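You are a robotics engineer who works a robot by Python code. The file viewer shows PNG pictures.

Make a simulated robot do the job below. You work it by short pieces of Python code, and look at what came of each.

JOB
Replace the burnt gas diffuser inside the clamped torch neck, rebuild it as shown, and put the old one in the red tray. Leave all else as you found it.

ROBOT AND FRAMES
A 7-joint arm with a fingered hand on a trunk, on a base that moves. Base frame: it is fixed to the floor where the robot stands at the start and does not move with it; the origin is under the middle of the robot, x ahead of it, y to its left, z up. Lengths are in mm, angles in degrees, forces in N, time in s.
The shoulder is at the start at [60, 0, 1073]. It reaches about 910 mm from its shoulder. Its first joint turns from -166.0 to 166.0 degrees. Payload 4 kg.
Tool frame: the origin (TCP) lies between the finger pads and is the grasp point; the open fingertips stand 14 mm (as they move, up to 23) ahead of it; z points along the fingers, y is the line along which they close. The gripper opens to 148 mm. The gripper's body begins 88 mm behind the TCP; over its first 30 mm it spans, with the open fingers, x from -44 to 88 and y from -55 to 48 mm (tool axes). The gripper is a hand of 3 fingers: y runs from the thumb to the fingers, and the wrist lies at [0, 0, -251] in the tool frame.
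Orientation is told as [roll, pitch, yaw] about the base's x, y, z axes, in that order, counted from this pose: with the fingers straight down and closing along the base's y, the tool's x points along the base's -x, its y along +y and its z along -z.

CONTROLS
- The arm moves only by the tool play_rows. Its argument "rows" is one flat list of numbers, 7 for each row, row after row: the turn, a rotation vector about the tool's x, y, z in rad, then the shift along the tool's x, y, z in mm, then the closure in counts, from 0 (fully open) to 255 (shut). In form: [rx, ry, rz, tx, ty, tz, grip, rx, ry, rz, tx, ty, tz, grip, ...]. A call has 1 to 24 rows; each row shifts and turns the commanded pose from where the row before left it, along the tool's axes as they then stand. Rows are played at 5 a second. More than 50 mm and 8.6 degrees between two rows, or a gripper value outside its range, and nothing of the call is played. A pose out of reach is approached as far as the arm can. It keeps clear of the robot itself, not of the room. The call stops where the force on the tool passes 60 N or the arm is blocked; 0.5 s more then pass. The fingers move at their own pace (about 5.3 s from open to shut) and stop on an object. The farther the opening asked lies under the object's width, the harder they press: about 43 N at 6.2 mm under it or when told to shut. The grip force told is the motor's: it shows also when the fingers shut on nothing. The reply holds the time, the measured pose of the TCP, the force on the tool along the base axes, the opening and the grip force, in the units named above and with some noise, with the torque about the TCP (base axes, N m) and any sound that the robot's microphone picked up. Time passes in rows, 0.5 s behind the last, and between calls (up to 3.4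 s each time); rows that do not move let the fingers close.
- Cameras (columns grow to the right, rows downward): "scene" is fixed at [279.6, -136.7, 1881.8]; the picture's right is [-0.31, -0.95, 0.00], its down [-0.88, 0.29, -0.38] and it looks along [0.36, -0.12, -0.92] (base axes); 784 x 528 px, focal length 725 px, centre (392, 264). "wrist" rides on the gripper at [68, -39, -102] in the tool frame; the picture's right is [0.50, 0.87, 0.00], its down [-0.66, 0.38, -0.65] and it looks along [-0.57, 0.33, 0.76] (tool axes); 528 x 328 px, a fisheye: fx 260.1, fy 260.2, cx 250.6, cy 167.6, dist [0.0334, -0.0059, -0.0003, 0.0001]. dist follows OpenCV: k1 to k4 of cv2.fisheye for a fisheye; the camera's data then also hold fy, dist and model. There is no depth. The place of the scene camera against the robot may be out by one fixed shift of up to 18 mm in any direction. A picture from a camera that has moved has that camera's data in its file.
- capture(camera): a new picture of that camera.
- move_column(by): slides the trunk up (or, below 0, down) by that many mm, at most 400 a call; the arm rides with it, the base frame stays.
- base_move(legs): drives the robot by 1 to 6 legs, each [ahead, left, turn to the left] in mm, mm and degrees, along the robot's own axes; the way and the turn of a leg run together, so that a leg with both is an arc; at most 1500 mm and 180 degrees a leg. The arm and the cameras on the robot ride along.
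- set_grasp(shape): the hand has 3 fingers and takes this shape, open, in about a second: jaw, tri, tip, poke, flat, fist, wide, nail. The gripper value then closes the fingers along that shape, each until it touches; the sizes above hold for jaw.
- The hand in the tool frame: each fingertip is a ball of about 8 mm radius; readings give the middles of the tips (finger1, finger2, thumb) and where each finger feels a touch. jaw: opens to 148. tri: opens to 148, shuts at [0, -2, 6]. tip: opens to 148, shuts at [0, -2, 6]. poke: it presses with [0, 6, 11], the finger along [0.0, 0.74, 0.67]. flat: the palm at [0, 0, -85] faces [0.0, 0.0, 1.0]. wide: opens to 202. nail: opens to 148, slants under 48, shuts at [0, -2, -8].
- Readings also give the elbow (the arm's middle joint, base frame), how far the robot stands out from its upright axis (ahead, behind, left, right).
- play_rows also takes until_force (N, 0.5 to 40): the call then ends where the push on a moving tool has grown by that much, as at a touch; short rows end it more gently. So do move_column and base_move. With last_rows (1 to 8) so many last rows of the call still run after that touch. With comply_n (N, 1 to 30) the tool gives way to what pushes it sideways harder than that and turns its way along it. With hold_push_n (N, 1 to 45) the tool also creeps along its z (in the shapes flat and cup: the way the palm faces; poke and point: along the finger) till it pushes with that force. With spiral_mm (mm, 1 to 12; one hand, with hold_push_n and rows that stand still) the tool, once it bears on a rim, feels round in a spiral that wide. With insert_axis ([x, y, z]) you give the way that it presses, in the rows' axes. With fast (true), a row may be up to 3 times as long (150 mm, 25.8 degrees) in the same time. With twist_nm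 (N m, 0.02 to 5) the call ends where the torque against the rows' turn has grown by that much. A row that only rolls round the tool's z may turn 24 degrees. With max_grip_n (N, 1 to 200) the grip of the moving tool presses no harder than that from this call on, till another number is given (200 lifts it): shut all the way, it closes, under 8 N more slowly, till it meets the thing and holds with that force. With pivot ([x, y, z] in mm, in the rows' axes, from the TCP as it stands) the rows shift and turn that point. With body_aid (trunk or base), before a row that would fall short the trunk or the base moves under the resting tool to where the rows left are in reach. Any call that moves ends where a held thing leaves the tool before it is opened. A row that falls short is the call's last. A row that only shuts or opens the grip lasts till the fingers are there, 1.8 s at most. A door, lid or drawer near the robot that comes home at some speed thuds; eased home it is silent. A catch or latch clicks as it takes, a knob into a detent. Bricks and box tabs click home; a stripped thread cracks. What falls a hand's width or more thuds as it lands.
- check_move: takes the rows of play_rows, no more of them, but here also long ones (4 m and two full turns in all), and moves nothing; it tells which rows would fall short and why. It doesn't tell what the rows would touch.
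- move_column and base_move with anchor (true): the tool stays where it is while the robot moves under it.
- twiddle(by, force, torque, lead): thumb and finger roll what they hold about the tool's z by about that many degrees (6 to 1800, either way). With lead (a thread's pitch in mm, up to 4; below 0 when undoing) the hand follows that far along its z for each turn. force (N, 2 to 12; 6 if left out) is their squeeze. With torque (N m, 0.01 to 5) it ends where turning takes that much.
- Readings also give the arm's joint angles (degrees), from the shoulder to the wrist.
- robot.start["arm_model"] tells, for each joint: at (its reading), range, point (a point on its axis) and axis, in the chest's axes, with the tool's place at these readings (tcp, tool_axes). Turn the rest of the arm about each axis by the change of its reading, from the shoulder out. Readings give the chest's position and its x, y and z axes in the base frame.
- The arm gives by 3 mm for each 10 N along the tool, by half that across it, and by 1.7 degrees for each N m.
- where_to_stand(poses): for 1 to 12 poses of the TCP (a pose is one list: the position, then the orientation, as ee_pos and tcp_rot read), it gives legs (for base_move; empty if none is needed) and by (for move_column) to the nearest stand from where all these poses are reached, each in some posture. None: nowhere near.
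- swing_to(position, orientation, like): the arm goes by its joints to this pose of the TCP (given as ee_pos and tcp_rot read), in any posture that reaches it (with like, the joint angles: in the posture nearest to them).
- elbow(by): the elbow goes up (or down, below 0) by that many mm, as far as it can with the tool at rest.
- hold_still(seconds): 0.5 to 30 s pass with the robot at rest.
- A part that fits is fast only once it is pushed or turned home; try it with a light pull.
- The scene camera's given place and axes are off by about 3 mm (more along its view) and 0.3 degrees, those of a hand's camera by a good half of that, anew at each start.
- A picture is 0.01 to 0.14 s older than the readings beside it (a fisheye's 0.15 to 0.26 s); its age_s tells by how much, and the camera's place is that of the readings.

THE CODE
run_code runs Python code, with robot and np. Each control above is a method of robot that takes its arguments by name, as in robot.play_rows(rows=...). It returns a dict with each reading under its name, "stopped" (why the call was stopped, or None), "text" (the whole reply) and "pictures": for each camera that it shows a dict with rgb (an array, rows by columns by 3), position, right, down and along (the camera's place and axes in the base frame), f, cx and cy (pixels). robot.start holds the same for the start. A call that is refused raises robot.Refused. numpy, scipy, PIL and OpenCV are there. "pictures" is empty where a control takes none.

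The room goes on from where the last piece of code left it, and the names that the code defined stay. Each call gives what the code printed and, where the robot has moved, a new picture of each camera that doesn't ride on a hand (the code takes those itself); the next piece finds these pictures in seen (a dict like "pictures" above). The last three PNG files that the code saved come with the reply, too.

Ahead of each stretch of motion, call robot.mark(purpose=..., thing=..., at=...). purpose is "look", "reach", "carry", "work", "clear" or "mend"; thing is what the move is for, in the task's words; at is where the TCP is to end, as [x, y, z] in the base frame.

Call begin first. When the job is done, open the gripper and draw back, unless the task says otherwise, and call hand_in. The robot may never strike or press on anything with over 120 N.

Request:
begin()

```text
The code runs in /workdir/runs/start0.
t: 0.0
ee_pos: [152.3, -282.8, 1145.0]
tcp_rot: [0.1, 0.0, 0.0]
force: [0.1, -1.0, 0.3]
wrist_torque: [-0.01, -0.03, -0.03]
opening: 147.8
grasp_force: 0.2
shape: jaw
fingertips: [[71.3, 41.8, 6.1], [-71.2, 41.1, 5.9], [-0.2, -81.5, 5.1]]
joint angles: [-3.9, -25.4, -54.6, 109.8, -20.5, 85.8, -136.4]
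elbow: [-62.6, -38.0, 1384.7]
trunk travel left (down, up): [-508.0, 82.0]
robot x, y, heading: [1.6, -1.5, -0.2]
stands out: [261.0, 285.0, 330.0, 373.0]
chest position: [0.7, -0.0, 1072.8]
chest axes: [[1.0, 0.0, 0.0001], [0.0, 1.0, 0.0], [-0.0001, 0.0, 1.0]]
at 0 s; pictures: scene
```

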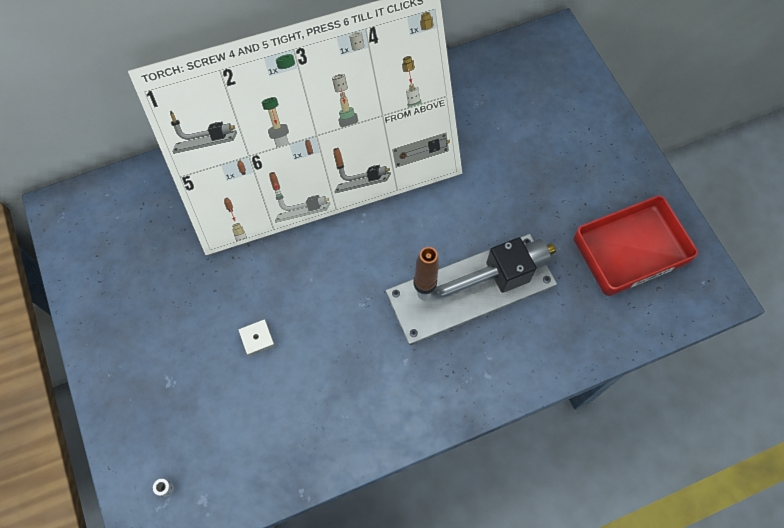

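```python
from PIL import Image
import cv2, os
print(robot.start.keys())
for k,v in robot.start.items():
    if k not in('pictures','text'): print(k,v)
p=robot.start['pictures']['scene']
print({k:v for k,v in p.items() if k!='rgb'})
im=Image.fromarray(p['rgb'])
im.crop((120,0,480,270)).resize((1440,1080),Image.LANCZOS).save('a.png')
im.crop((370,200,600,360)).resize((1380,960),Image.LANCZOS).save('b.png')
r=robot.capture(camera='wrist')
w=r['pictures']['wrist']
print({k:v for k,v in w.items() if k!='rgb'})
Image.fromarray(w['rgb']).resize((1056,656),Image.LANCZOS).save('c.png')
```

```text
dict_keys(['stopped', 'text', 't', 'ee_pos', 'tcp_rot', 'force', 'wrist_torque', 'opening', 'grasp_force', 'shape', 'fingertips', 'joint angles', 'elbow', 'trunk travel left (down, up)', 'robot x, y, heading', 'stands out', 'chest position', 'chest axes', 'pictures', 'arm_model'])
stopped None
t 0.0
ee_pos [152.3, -282.8, 1145.0]
tcp_rot [0.1, 0.0, 0.0]
force [0.1, -1.0, 0.3]
wrist_torque [-0.01, -0.03, -0.03]
opening 147.8
grasp_force 0.2
shape jaw
fingertips [[71.3, 41.8, 6.1], [-71.2, 41.1, 5.9], [-0.2, -81.5, 5.1]]
joint angles [-3.9, -25.4, -54.6, 109.8, -20.5, 85.8, -136.4]
elbow [-62.6, -38.0, 1384.7]
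trunk travel left (down, up) [-508.0, 82.0]
robot x, y, heading [1.6, -1.5, -0.2]
stands out [261.0, 285.0, 330.0, 373.0]
chest position [0.7, -0.0, 1072.8]
chest axes [[1.0, 0.0, 0.0001], [0.0, 1.0, 0.0], [-0.0001, 0.0, 1.0]]
arm_model {'at': [-3.9, -25.35, -54.63, 109.8, -20.49, 85.82, -136.38], 'range': [[-164.0, 164.0], [-84.0, 118.0], [-147.0, 147.0], [2.0, 147.0], [-164.0, 164.0], [-115.0, 115.0], [-172.0, 172.0]], 'point': [[60.1, 0.0, -161.7], [60.1, 0.0, 0.2], [16.9, -2.9, 91.5], [-62.6, -38.2, 313.4], [1.1, -123.6, 340.0], [152.3, -282.4, 324.0], [152.3, -282.4, 254.0]], 'axis': [[-0.0001, 0.0, -1.0], [-0.068, 0.9977, 0.0], [-0.4271, -0.0291, 0.9037], [0.6959, 0.6276, 0.3491], [0.6879, -0.7221, -0.0729], [0.7241, 0.6897, 0.0], [0.0, 0.0001, -1.0]], 'slides': [False, False, False, False, False, False, False], 'tcp': [152.3, -282.4, 73.3], 'tool_axes': [[-1.0, 0.0002, 0.0], [0.0002, 1.0, 0.0001], [0.0, 0.0001, -1.0]]}
{'position': array([ 279.6, -136.7, 1881.8]), 'right': array([-0.3092, -0.951 ,  0.    ]), 'down': array([-0.8782,  0.2855, -0.3838]), 'along': array([ 0.365 , -0.1187, -0.9234]), 'f': 725.3, 'cx': 392.0, 'cy': 264.0, 'age_s': 0.093}
{'position': array([  84.4, -322. , 1248.4]), 'right': array([-0.5   ,  0.866 , -0.0018]), 'down': array([0.6546, 0.3792, 0.654 ]), 'along': array([ 0.5671,  0.3259, -0.7565]), 'f': 260.1, 'cx': 250.6, 'cy': 167.6, 'fy': 260.2, 'dist': array([ 0.0334, -0.0059, -0.0003,  0.0001]), 'model': 'fisheye', 'age_s': 0.219}
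at 0 s; pictures: a.png, b.png, c.png
```

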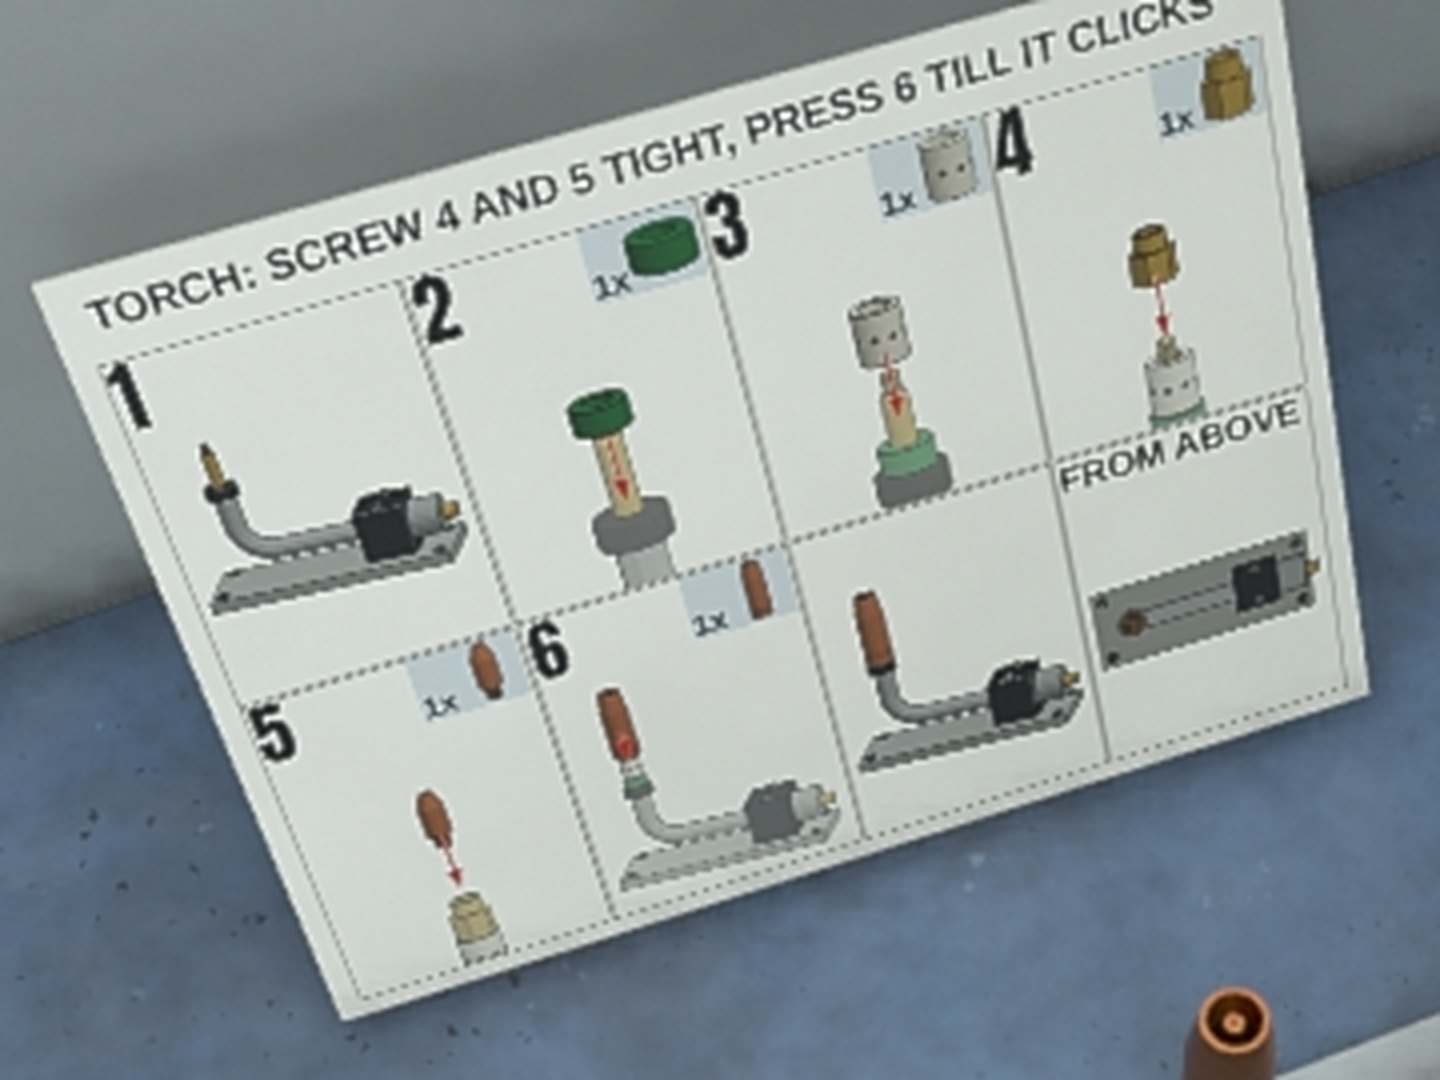

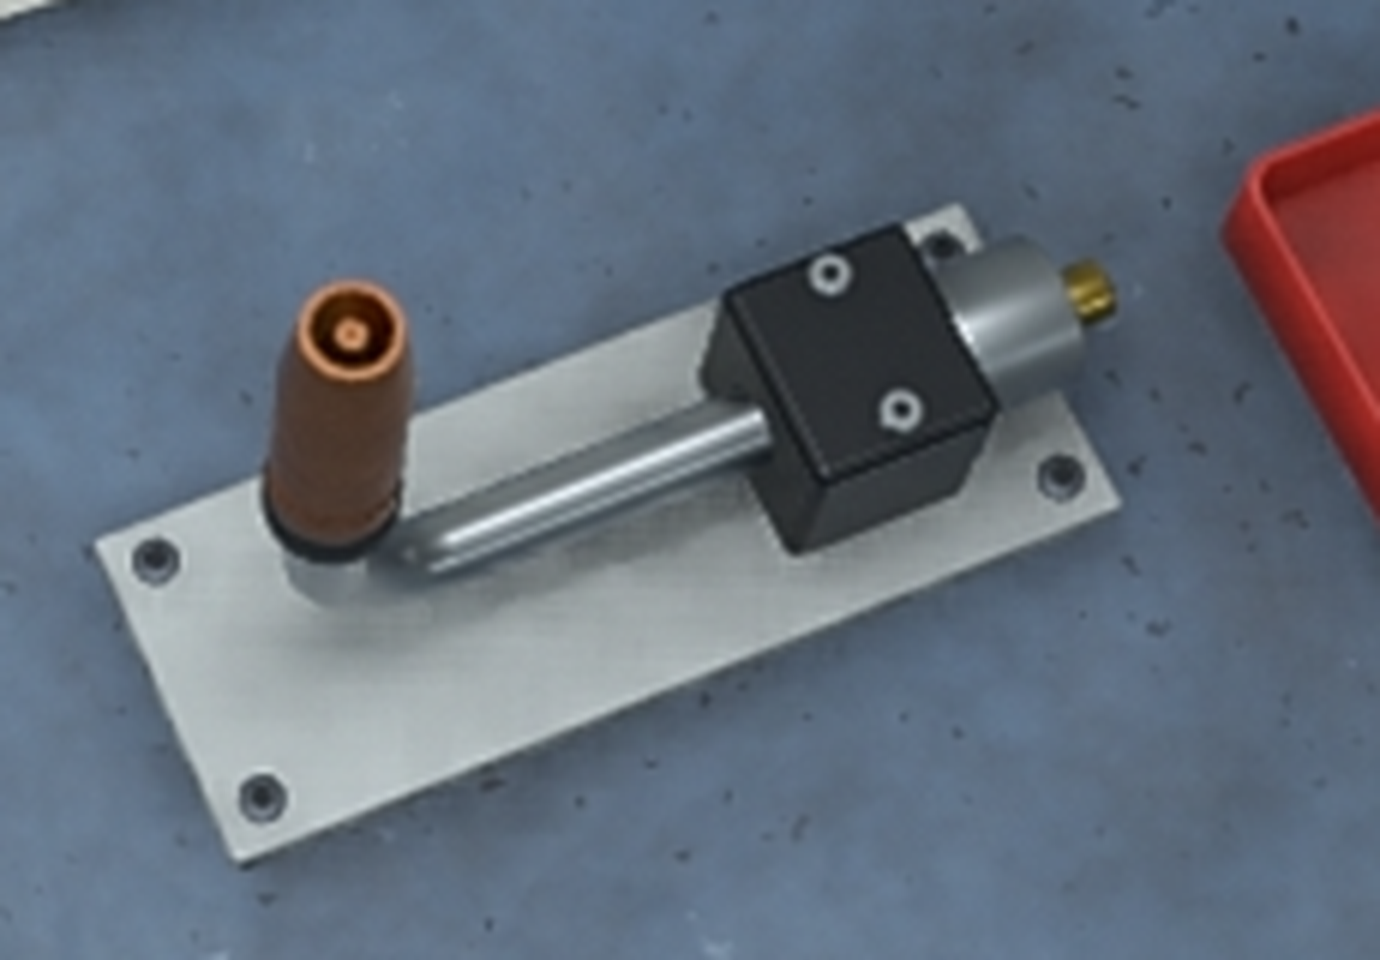

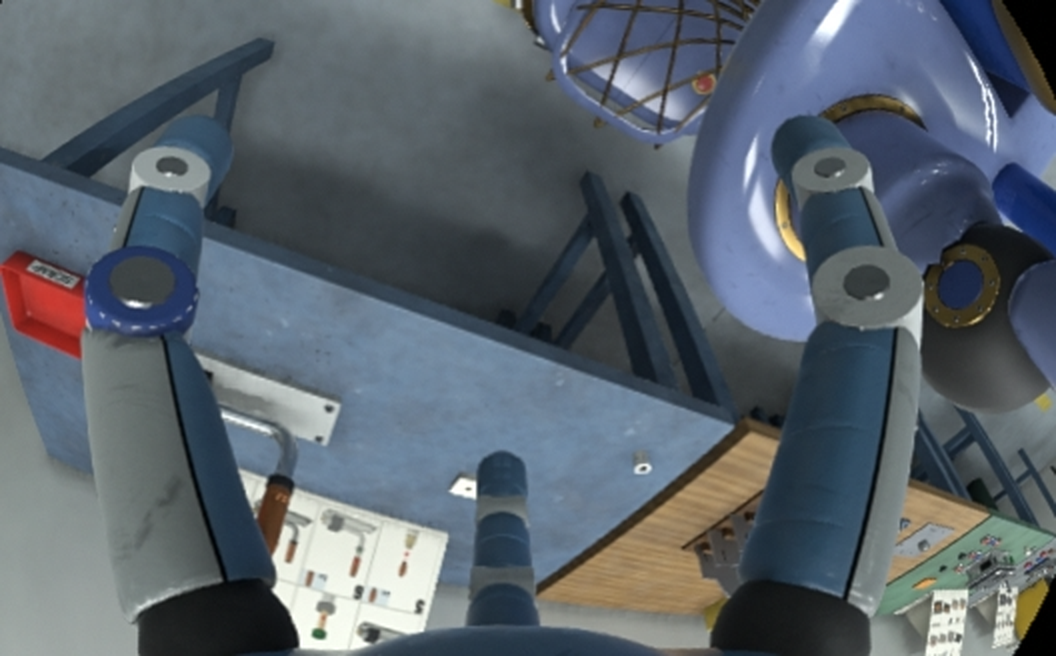

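```python
def cap(cam,n=6):
    ims=[];
    for i in range(n):
        p=robot.capture(camera=cam)['pictures'][cam]; ims.append(p['rgb'].astype(np.float32))
        if i==0: acc={k:[] for k in('position','right','down','along')}
        for k in acc: acc[k].append(np.array(p[k],float))
    q=dict(p); q['rgb']=np.mean(ims,0)
    for k in acc: q[k]=np.mean(acc[k],0)
    return q
def zoom(p,box,s,name,grid=10,gam=1.0):
    from PIL import ImageDraw
    a=np.clip(p['rgb'],0,255)/255.
    a=(a**gam*255).astype(np.uint8)
    x0,y0,x1,y1=box
    im=Image.fromarray(a).crop(box).resize(((x1-x0)*s,(y1-y0)*s),Image.BICUBIC)
    d=ImageDraw.Draw(im)
    if grid:
        for x in range((x0//grid+1)*grid,x1,grid):
            X=(x-x0+0.5)*s; d.line([(X,0),(X,8)],fill=(255,255,0)); d.text((X-8,10),str(x),fill=(255,255,0))
            for y in range((y0//grid+1)*grid,y1,grid):
                Y=(y-y0+0.5)*s; d.point([(X,Y),(X+1,Y),(X,Y+1),(X-1,Y),(X,Y-1)],fill=(255,255,0))
        for y in range((y0//grid+1)*grid,y1,grid):
            Y=(y-y0+0.5)*s; d.line([(0,Y),(8,Y)],fill=(255,255,0)); d.text((10,Y-5),str(y),fill=(255,255,0))
    if name: im.save(name)
    return im
def ray(p,u,v):
    if p.get('model')=='fisheye':
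        x=(u-p['cx'])/p['f']; y=(v-p['cy'])/p['fy']; td=np.hypot(x,y); k=p['dist']; t=td
        for i in range(20):
            t=t-(t*(1+k[0]*t**2+k[1]*t**4+k[2]*t**6+k[3]*t**8)-td)/(1+3*k[0]*t**2+5*k[1]*t**4+7*k[2]*t**6+9*k[3]*t**8)
        s=np.sin(t)/max(td,1e-9); c=np.array([x*s,y*s,np.cos(t)])
    else:
        c=np.array([(u-p['cx'])/p['f'],(v-p['cy'])/p['f'],1.])
    d=c[0]*np.array(p['right'])+c[1]*np.array(p['down'])+c[2]*np.array(p['along'])
    return np.array(p['position'],float),d/np.linalg.norm(d)
def proj(p,P):
    P=np.asarray(P,float); d=P-np.array(p['position'])
    x=d@np.array(p['right']); y=d@np.array(p['down']); z=d@np.array(p['along'])
    if p.get('model')=='fisheye':
        r=np.hypot(x,y); t=np.arctan2(r,z); k=p['dist']; td=t*(1+k[0]*t**2+k[1]*t**4+k[2]*t**6+k[3]*t**8)
        return np.stack([p['cx']+p['f']*td*x/r,p['cy']+p['fy']*td*y/r],-1)
    return np.stack([p['cx']+p['f']*x/z,p['cy']+p['f']*y/z],-1)
def atz(p,u,v,z):
    o,d=ray(p,u,v); return o+d*(z-o[2])/d[2]
def tri(*obs):
    A=np.zeros((3,3));b=np.zeros(3);R=[ray(*o) for o in obs]
    for o,d in R:
        M=np.eye(3)-np.outer(d,d);A+=M;b+=M@o
    P=np.linalg.solve(A,b)
    return P,[float(np.linalg.norm(np.cross(P-o,d))) for o,d in R]
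np.set_printoptions(precision=2,suppress=True)
S0=cap('scene',8); W0=cap('wrist',8)
print(robot.capture(camera='scene')['text'])
zoom(S0,(230,20,450,170),7,'a.png',grid=0)
zoom(W0,(80,160,380,328),5,'b.png')
ims=[zoom(S0,(140,466,184,510),12,None),zoom(S0,(234,314,278,358),12,None),zoom(S0,(405,240,449,310),12,None)]
o=Image.new('RGB',(528*3,840))
for i,m in enumerate(ims):o.paste(m,(528*i,0))
o.save('c.png')
```

```text
taken
at 0 s; pictures: a.png, b.png, c.png
```

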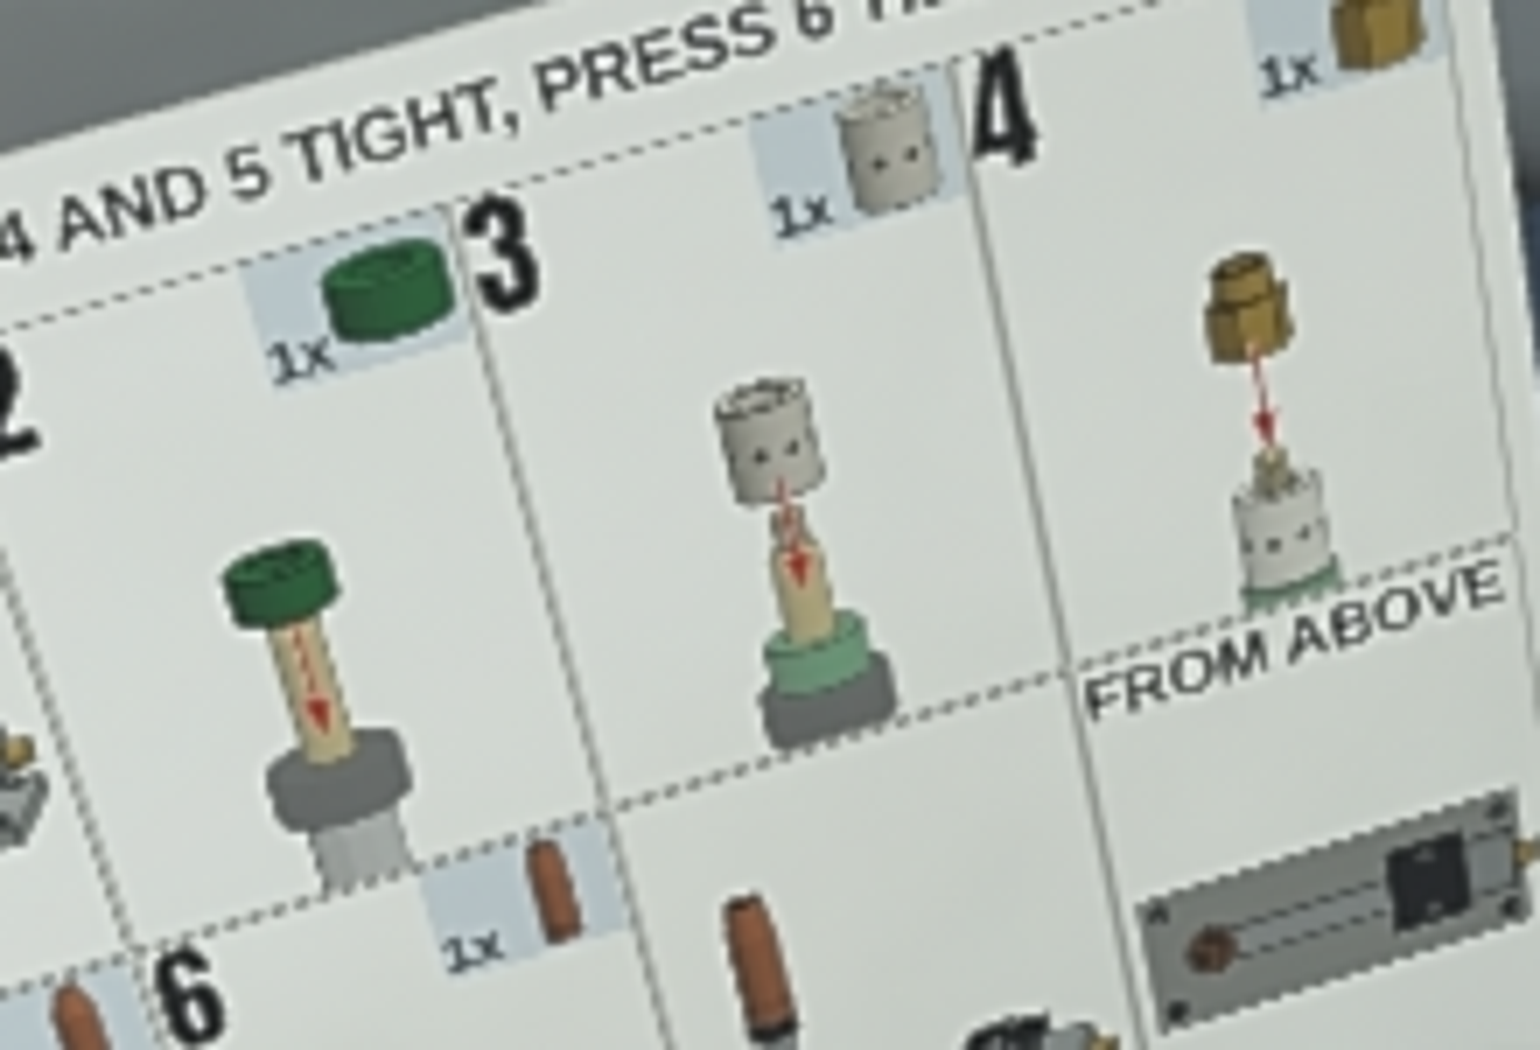

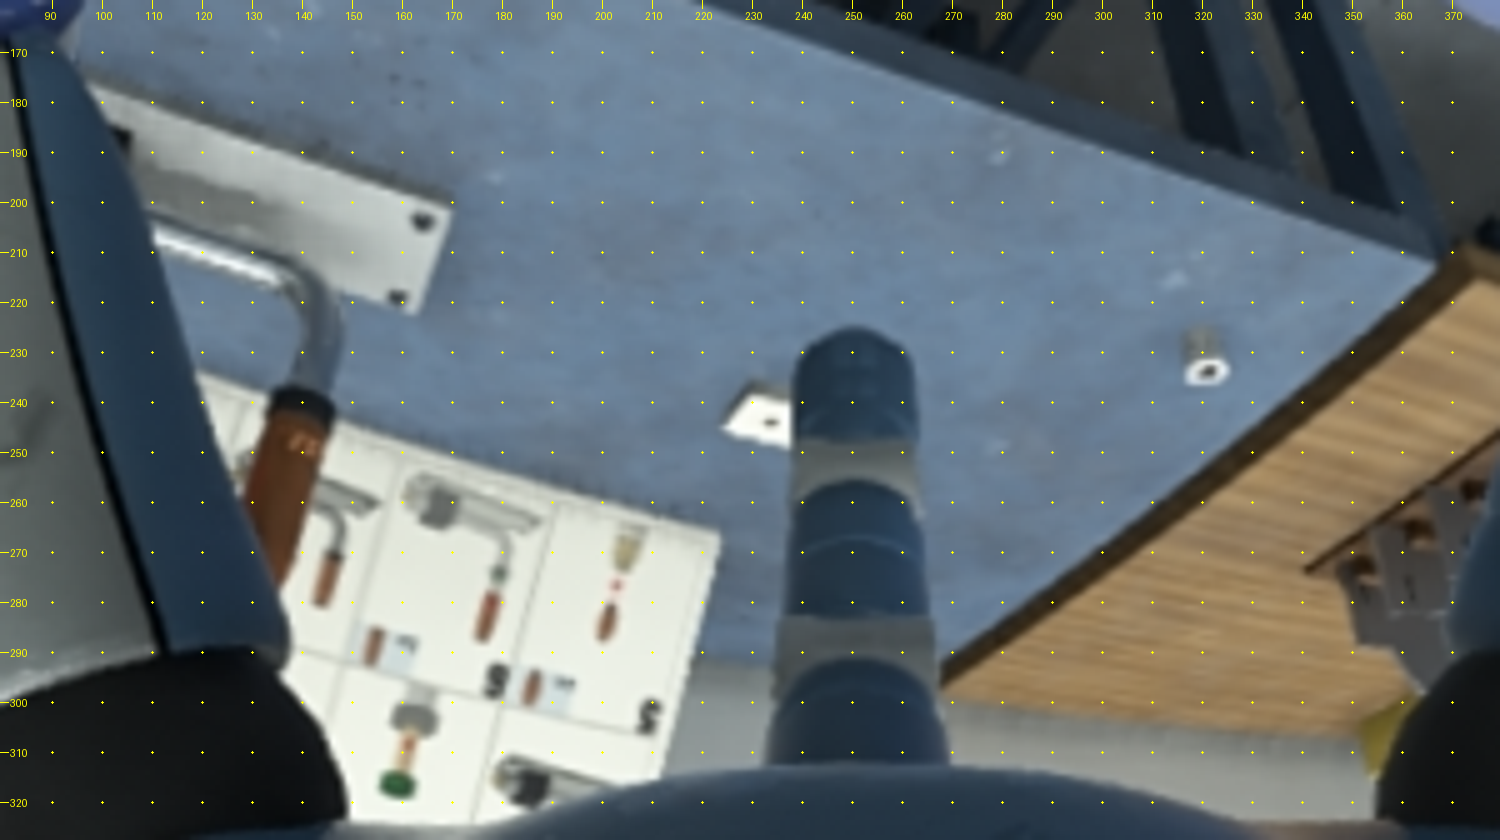

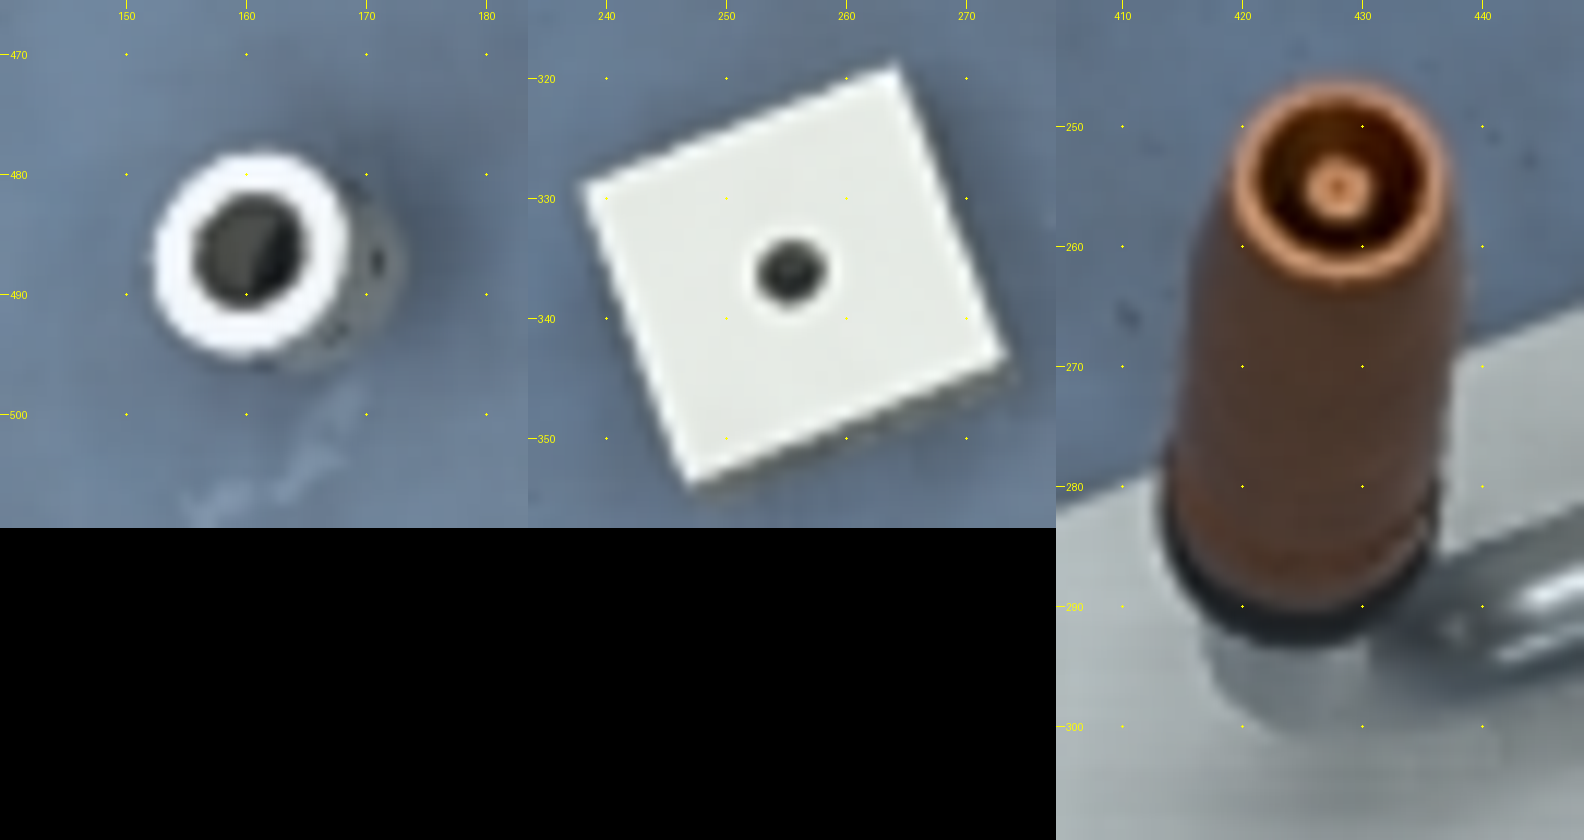

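```python
pairs={'newtop':((160.3,486.4),(321.1,233.8)),'hole':((255.4,336.2),(233.8,244.0)),'bolt_near':((413.3,332.3),(164,203.8)),'bolt_far':((395.4,292.8),(159,219)),
'cardBL':((205.6,254.5),(223.5,266.5)),'spot':((169,382),(279,248.5)),'spot2':((203,501),(279.5,190.5))}
for k,(s,w) in pairs.items():
    print(k,*tri((S0,*s),(W0,*w)))
zoom(S0,(380,220,570,350),8,'a.png')
zoom(S0,(560,180,720,310),8,'b.png')
```

```text
newtop [474.49 125.07 864.35] [6.712647796664997, 6.712647796665112]
hole [641.35 -47.54 855.46] [6.53365397140904, 6.533653971408963]
bolt_near [ 572.09 -269.54  860.27] [5.493411343164971, 5.493411343164838]
bolt_far [ 639.34 -264.07  859.17] [5.670799479448067, 5.6707994794480765]
cardBL [797.53  -5.35 845.71] [7.125407940000943, 7.125407940000933]
spot [618.87  90.7  840.13] [6.639629463209901, 6.639629463210044]
spot2 [481.93  63.18 729.77] [52.316794079924634, 52.31679407992479]
at 0 s; pictures: a.png, b.png
```

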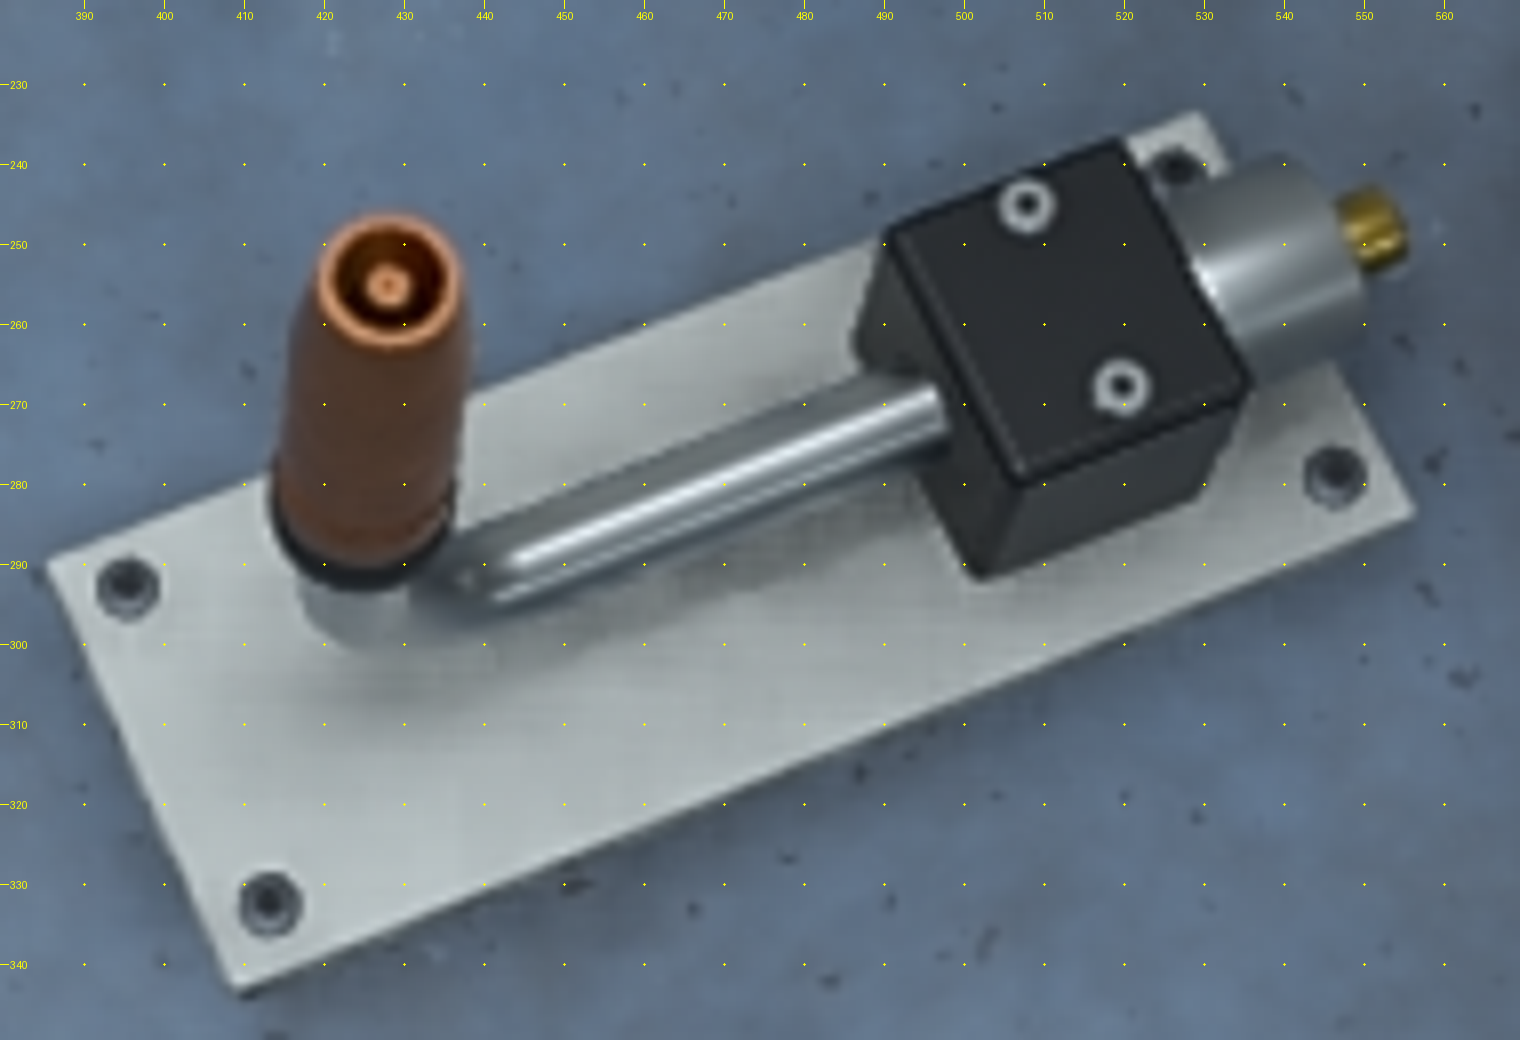

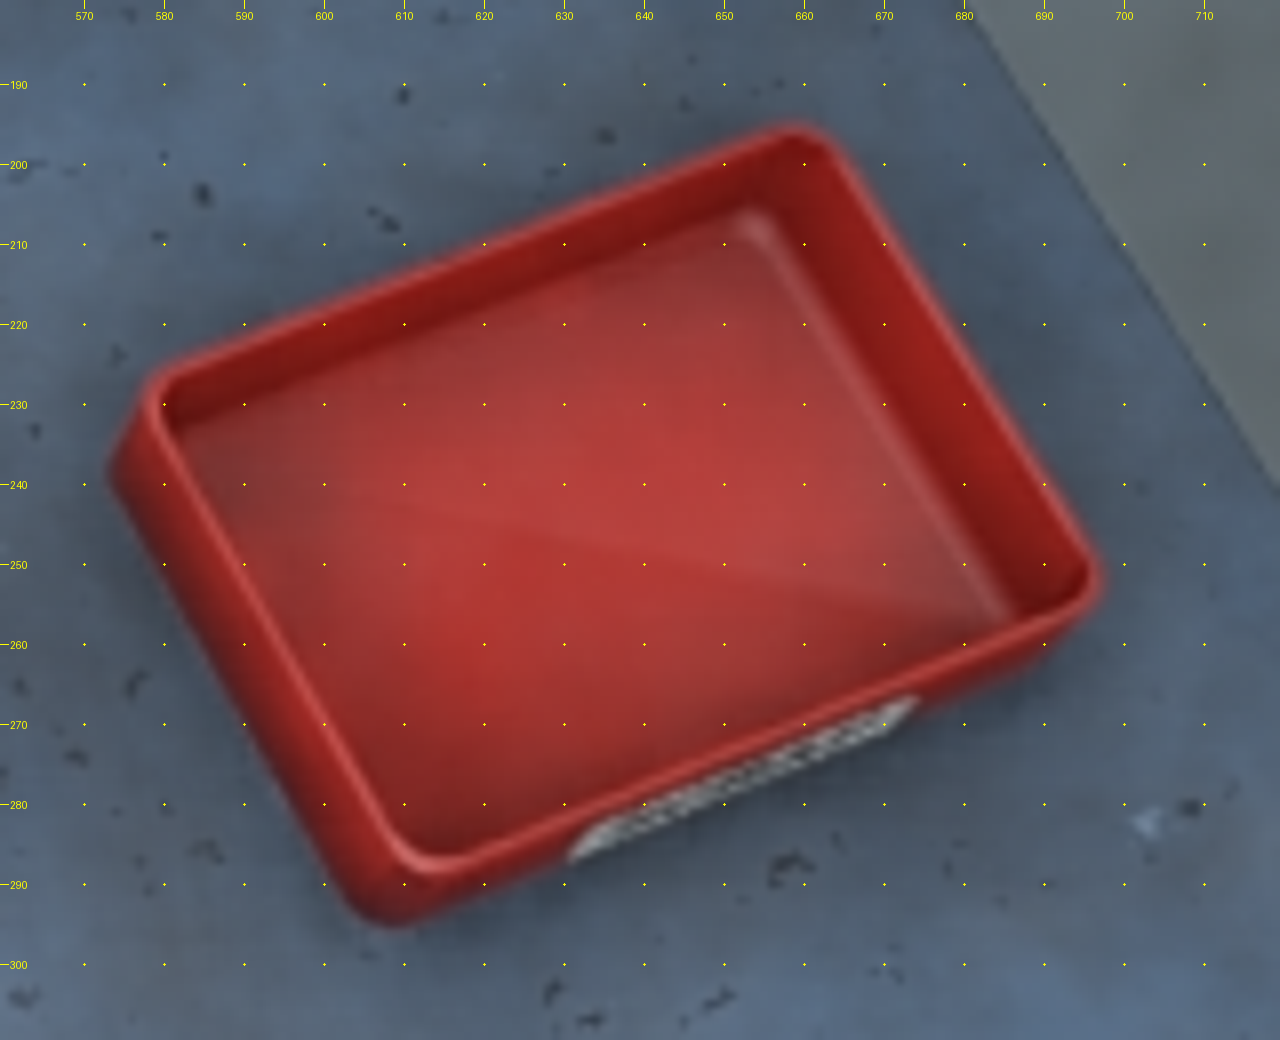

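```python
B=[atz(S0,*uv,858) for uv in[(395.4,292.5),(413.1,332.2),(546.5,278.4),(526.6,240.2)]]
print(np.array(B))
c0=(B[0]+B[1])/2;c1=(B[2]+B[3])/2;ax=(c1-c0)/np.linalg.norm(c1-c0);n=np.cross(ax,[0,0,1])
for nm,uv in[('top',(428.2,254.5)),('tip',(428,255.1)),('collar',(424.7,283))]:
    o,d=ray(S0,*uv);P=o+d*((c0-o)@n)/(d@n);print(nm,P,np.linalg.norm(P-o)/725.3)
print(tri((S0,424.7,283),(W0,140,240)))
print('tray',[atz(S0,*uv,878) for uv in[(577,228),(661,193),(699,254),(610,291)]])
print('card',atz(S0,205.6,254.5,845),atz(S0,462,173,845))
print('table',atz(S0,763,313,845),atz(S0,270,527,845),atz(S0,22,193,845),atz(S0,570,9,845),atz(S0,105,527,845))
for yaw in(0,-30,-60,-90,30,60,90,120,150,180):
    try:
        r=robot.where_to_stand(poses=[[603,-297,1100,0,0,yaw],[603,-297,950,0,0,yaw],[474,125,855,0,0,yaw],[641,-47,860,0,0,yaw],[580,-630,880,0,0,yaw]])
        print(yaw,r['text'] if r else r)
    except Exception as e: print(e)
```

```text
[[ 638.56 -258.82  858.  ]
 [ 571.35 -264.23  858.  ]
 [ 589.37 -483.76  858.  ]
 [ 657.77 -479.04  858.  ]]
top [ 607.45 -290.97 1047.92] 1.253541211127307
tip [ 607.43 -290.79 1046.19] 1.2556805328997642
collar [ 607.43 -290.69  949.  ] 1.37963607886512
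(array([ 607.04, -295.35,  953.75]), [5.448087205482437, 5.448087205482421])
tray [array([ 645.58, -553.43,  878.  ]), array([ 660.68, -702.56,  878.  ]), array([ 548.81, -710.89,  878.  ]), array([ 535.85, -558.38,  878.  ])]
card [794.36   0.99 845.  ] [ 807.14 -428.47  845.  ]
table [ 440.7  -776.54  845.  ] [375.78   4.58 845.  ] [992.04 259.48 845.  ] [1065.78 -731.68  845.  ] [444.41 215.68 845.  ]
0 legs: [[150.0, -300.0, 0.0]]
by: 0.0
-30 legs: [[150.0, -300.0, 0.0]]
by: 0.0
-60 legs: [[150.0, -300.0, 0.0]]
by: 0.0
-90 legs: [[150.0, -300.0, 0.0]]
by: 0.0
30 legs: [[150.0, -300.0, 0.0]]
by: 0.0
60 legs: [[150.0, -300.0, 0.0]]
by: 0.0
90 legs: [[150.0, -300.0, 0.0]]
by: 0.0
120 legs: [[150.0, -300.0, 0.0]]
by: 0.0
150 legs: [[150.0, -300.0, 0.0]]
by: 0.0
180 legs: [[150.0, -300.0, 0.0]]
by: 0.0
at 0 s; pictures: scene
```

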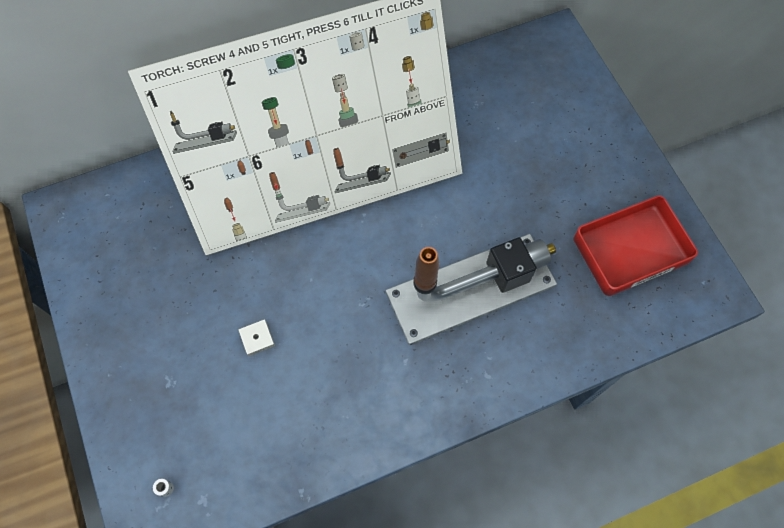

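```python
from scipy.spatial.transform import Rotation as Rot
R0=np.diag([-1.,1,-1])
def Rof(rpy): return Rot.from_euler('xyz',rpy,degrees=True).as_matrix()@R0
r=robot.capture(camera='wrist'); print({k:v for k,v in r.items() if k!='pictures'})
print(np.array([robot.capture(camera='wrist')['pictures']['wrist']['position'] for i in range(5)]))
robot.mark(purpose='reach',thing='nozzle of the torch',at=[607,-293,1010])
r=robot.set_grasp(shape='tip'); print(r['text'])
r=robot.base_move(legs=[[85,-265,0]]); print(r['text']); last=r
```

```text
{'stopped': None, 'text': 'taken', 'taken': ''}
[[  84.4 -322.  1248.4]
 [  84.4 -322.  1248.4]
 [  84.4 -322.  1248.4]
 [  84.4 -322.  1248.4]
 [  84.4 -322.  1248.4]]
t: 0.9
ee_pos: [152.3, -282.8, 1145.0]
tcp_rot: [0.1, 0.0, 0.0]
force: [0.9, 0.6, 0.2]
wrist_torque: [-0.02, 0.03, 0.03]
opening: 147.8
grasp_force: 0.2
shape: tip
fingertips: [[71.3, 41.8, 6.1], [-71.2, 41.1, 5.9], [-0.2, -81.5, 5.1]]
joint angles: [-3.9, -25.3, -54.6, 109.8, -20.5, 85.8, -136.4]
elbow: [-62.6, -38.0, 1384.7]
trunk travel left (down, up): [-508.0, 82.0]
robot x, y, heading: [1.6, -1.5, -0.2]
stands out: [261.0, 285.0, 330.0, 373.0]
chest position: [0.7, -0.0, 1072.8]
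chest axes: [[1.0, 0.0, 0.0001], [0.0, 1.0, 0.0], [-0.0001, 0.0, 1.0]]
t: 3.0
ee_pos: [236.1, -545.4, 1146.3]
tcp_rot: [0.0, 0.0, -0.4]
force: [0.2, -0.5, -0.1]
wrist_torque: [0.03, -0.01, 0.03]
opening: 147.8
grasp_force: 0.2
shape: tip
fingertips: [[71.3, 41.8, 6.1], [-71.2, 41.1, 5.9], [-0.2, -81.5, 5.1]]
joint angles: [-3.9, -25.3, -54.6, 109.8, -20.5, 85.8, -136.4]
elbow: [18.7, -298.4, 1386.9]
trunk travel left (down, up): [-508.0, 82.0]
robot x, y, heading: [84.7, -263.8, -0.5]
stands out: [261.0, 332.0, 329.0, 373.0]
chest position: [85.2, -261.9, 1072.4]
chest axes: [[1.0, -0.0046, 0.0], [0.0046, 1.0, 0.0003], [0.0, -0.0003, 1.0]]
at 3 s; pictures: scene
```

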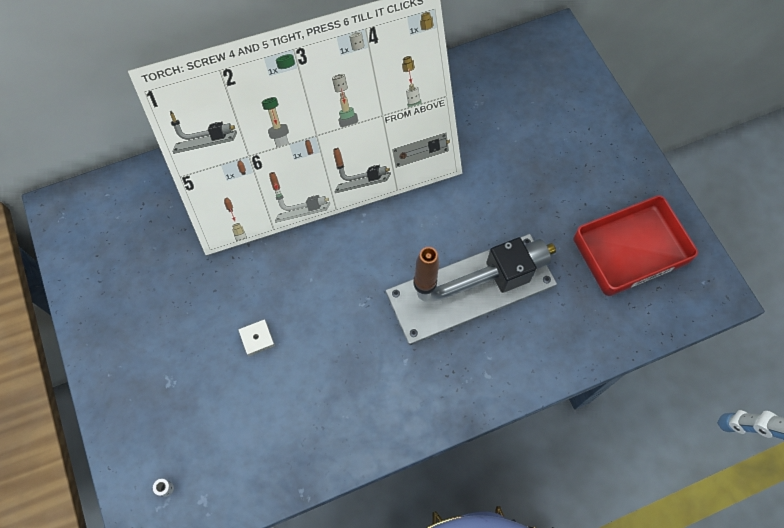

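```python
W1=cap('wrist',6); W1['r']=last
GRIP=0
def pose(r=None):
    r=r or last
    return np.array(r['ee_pos'],float),Rof(r['tcp_rot'])
def mkrows(P0,Ra,Ps,Rs,Gs):
    rows=[];p=np.array(P0,float);R=Ra
    for q,Q,g in zip(Ps,Rs,Gs):
        rv=Rot.from_matrix(R.T@Q).as_rotvec(); t=R.T@(q-p)
        rows+= [float(x) for x in rv]+[float(x) for x in t]+[float(round(g))]
        p=q;R=Q
    return rows
def plan(P0,Ra,wps,Rb,g0,g1,vmax=35,acc=10,blend=30,vend=None,gspan=(0,1),rspan=(0,1)):
    pts=[np.array(P0,float)]+[np.array(w,float) for w in wps]
    path=[pts[0]]
    for i in range(1,len(pts)-1):
        a,b,c=pts[i-1],pts[i],pts[i+1]
        la=np.linalg.norm(b-a);lc=np.linalg.norm(c-b)
        da=min(blend,la*(0.5));dc=min(blend,lc*(0.5))
        A=b+(a-b)/la*da;C=b+(c-b)/lc*dc
        for t in np.linspace(0,1,12): path.append((1-t)**2*A+2*t*(1-t)*b+t*t*C)
    path.append(pts[-1]);path=np.array(path)
    s=np.r_[0,np.cumsum(np.linalg.norm(np.diff(path,axis=0),axis=1))];L=max(s[-1],1e-6)
    rv=Rot.from_matrix(Ra.T@Rb).as_rotvec();ang=np.degrees(np.linalg.norm(rv))
    ss=np.linspace(0,L,400);v=np.minimum(vmax,np.minimum(np.sqrt(2*acc*ss+1),np.sqrt(2*acc*(L-ss)+1)))
    T=np.r_[0,np.cumsum(np.diff(ss)/((v[1:]+v[:-1])/2))]
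    n=max(1,int(np.ceil(T[-1])),int(np.ceil(ang/4.2/(rspan[1]-rspan[0]))))
    sk=np.interp(np.arange(1,n+1)/n*T[-1],T,ss)
    Ps=[np.array([np.interp(x,s,path[:,j]) for j in range(3)]) for x in sk]
    Rs=[Ra@Rot.from_rotvec(rv*np.clip((x/L-rspan[0])/(rspan[1]-rspan[0]),0,1)).as_matrix() for x in sk]
    Gs=[g0+(g1-g0)*np.clip(((i+1)/n-gspan[0])/max(gspan[1]-gspan[0],1e-6),0,1) for i in range(n)]
    return Ps,Rs,Gs
def show(r):
    skip=('pictures','text','elbow','trunk travel left (down, up)','robot x, y, heading','stands out','chest axes','shape')
    print({k:v for k,v in r.items() if k not in skip})
CMD=pose()
def go(wps,yaw=-30,g=None,frm=None,kw={},still=0,dry=False,Rb=None,**pk):
    global last,GRIP,CMD
    P0,Ra=frm or CMD
    g=GRIP if g is None else g
    if np.ndim(wps)==1: wps=[wps]
    Rb=Rof([0,0,yaw]) if Rb is None else Rb
    Ps,Rs,Gs=plan(P0,Ra,wps,Rb,GRIP,g,**pk)
    rows=mkrows(P0,Ra,Ps,Rs,Gs)+[0,0,0,0,0,0,g]*still
    if dry:
        print(len(rows)//7,robot.check_move(rows=rows[:168])['text']);return
    for i in range(0,len(rows),168):
        last=robot.play_rows(rows=rows[i:i+168],**kw)
        if last['stopped']: break
    GRIP=g
    CMD=(Ps[-1],Rs[-1]) if not last['stopped'] else pose()
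    print('rows',len(rows)//7,end=' ');show(last)
    return last
Image.fromarray(W1['rgb'].astype(np.uint8)).resize((1584,984),Image.BICUBIC).save('a.png')
go([520,-340,1125],dry=True)
go([520,-340,1125],g=60)
W2=cap('wrist',6); W2['r']=last
zoom(W2,(0,0,528,328),3,'b.png',grid=20)
```

```text
14 every row is in reach
fingertips at the last pose, as now bent (base frame): [[478.0, -268.0, 1119.0], [602.0, -339.0, 1119.0], [479.0, -410.0, 1119.0]]
rows 14 {'stopped': None, 't': 6.2, 'ee_pos': [519.1, -338.7, 1126.2], 'tcp_rot': [0.0, 0.2, -29.8], 'force': [0.8, 0.2, -0.4], 'wrist_torque': [-0.01, -0.03, -0.02], 'opening': 115.4, 'grasp_force': 0.1, 'fingertips': [[56.4, 32.6, 6.2], [-56.5, 31.7, 6.2], [0.6, -64.9, 6.3]], 'joint angles': [-12.0, 4.1, -24.8, 98.1, 1.9, 78.4, -73.6], "joints allow a turn about the tool's z of": [240.0, -100.0], 'chest position': [84.9, -261.3, 1072.8]}
at 6 s; pictures: scene, a.png, b.png
```

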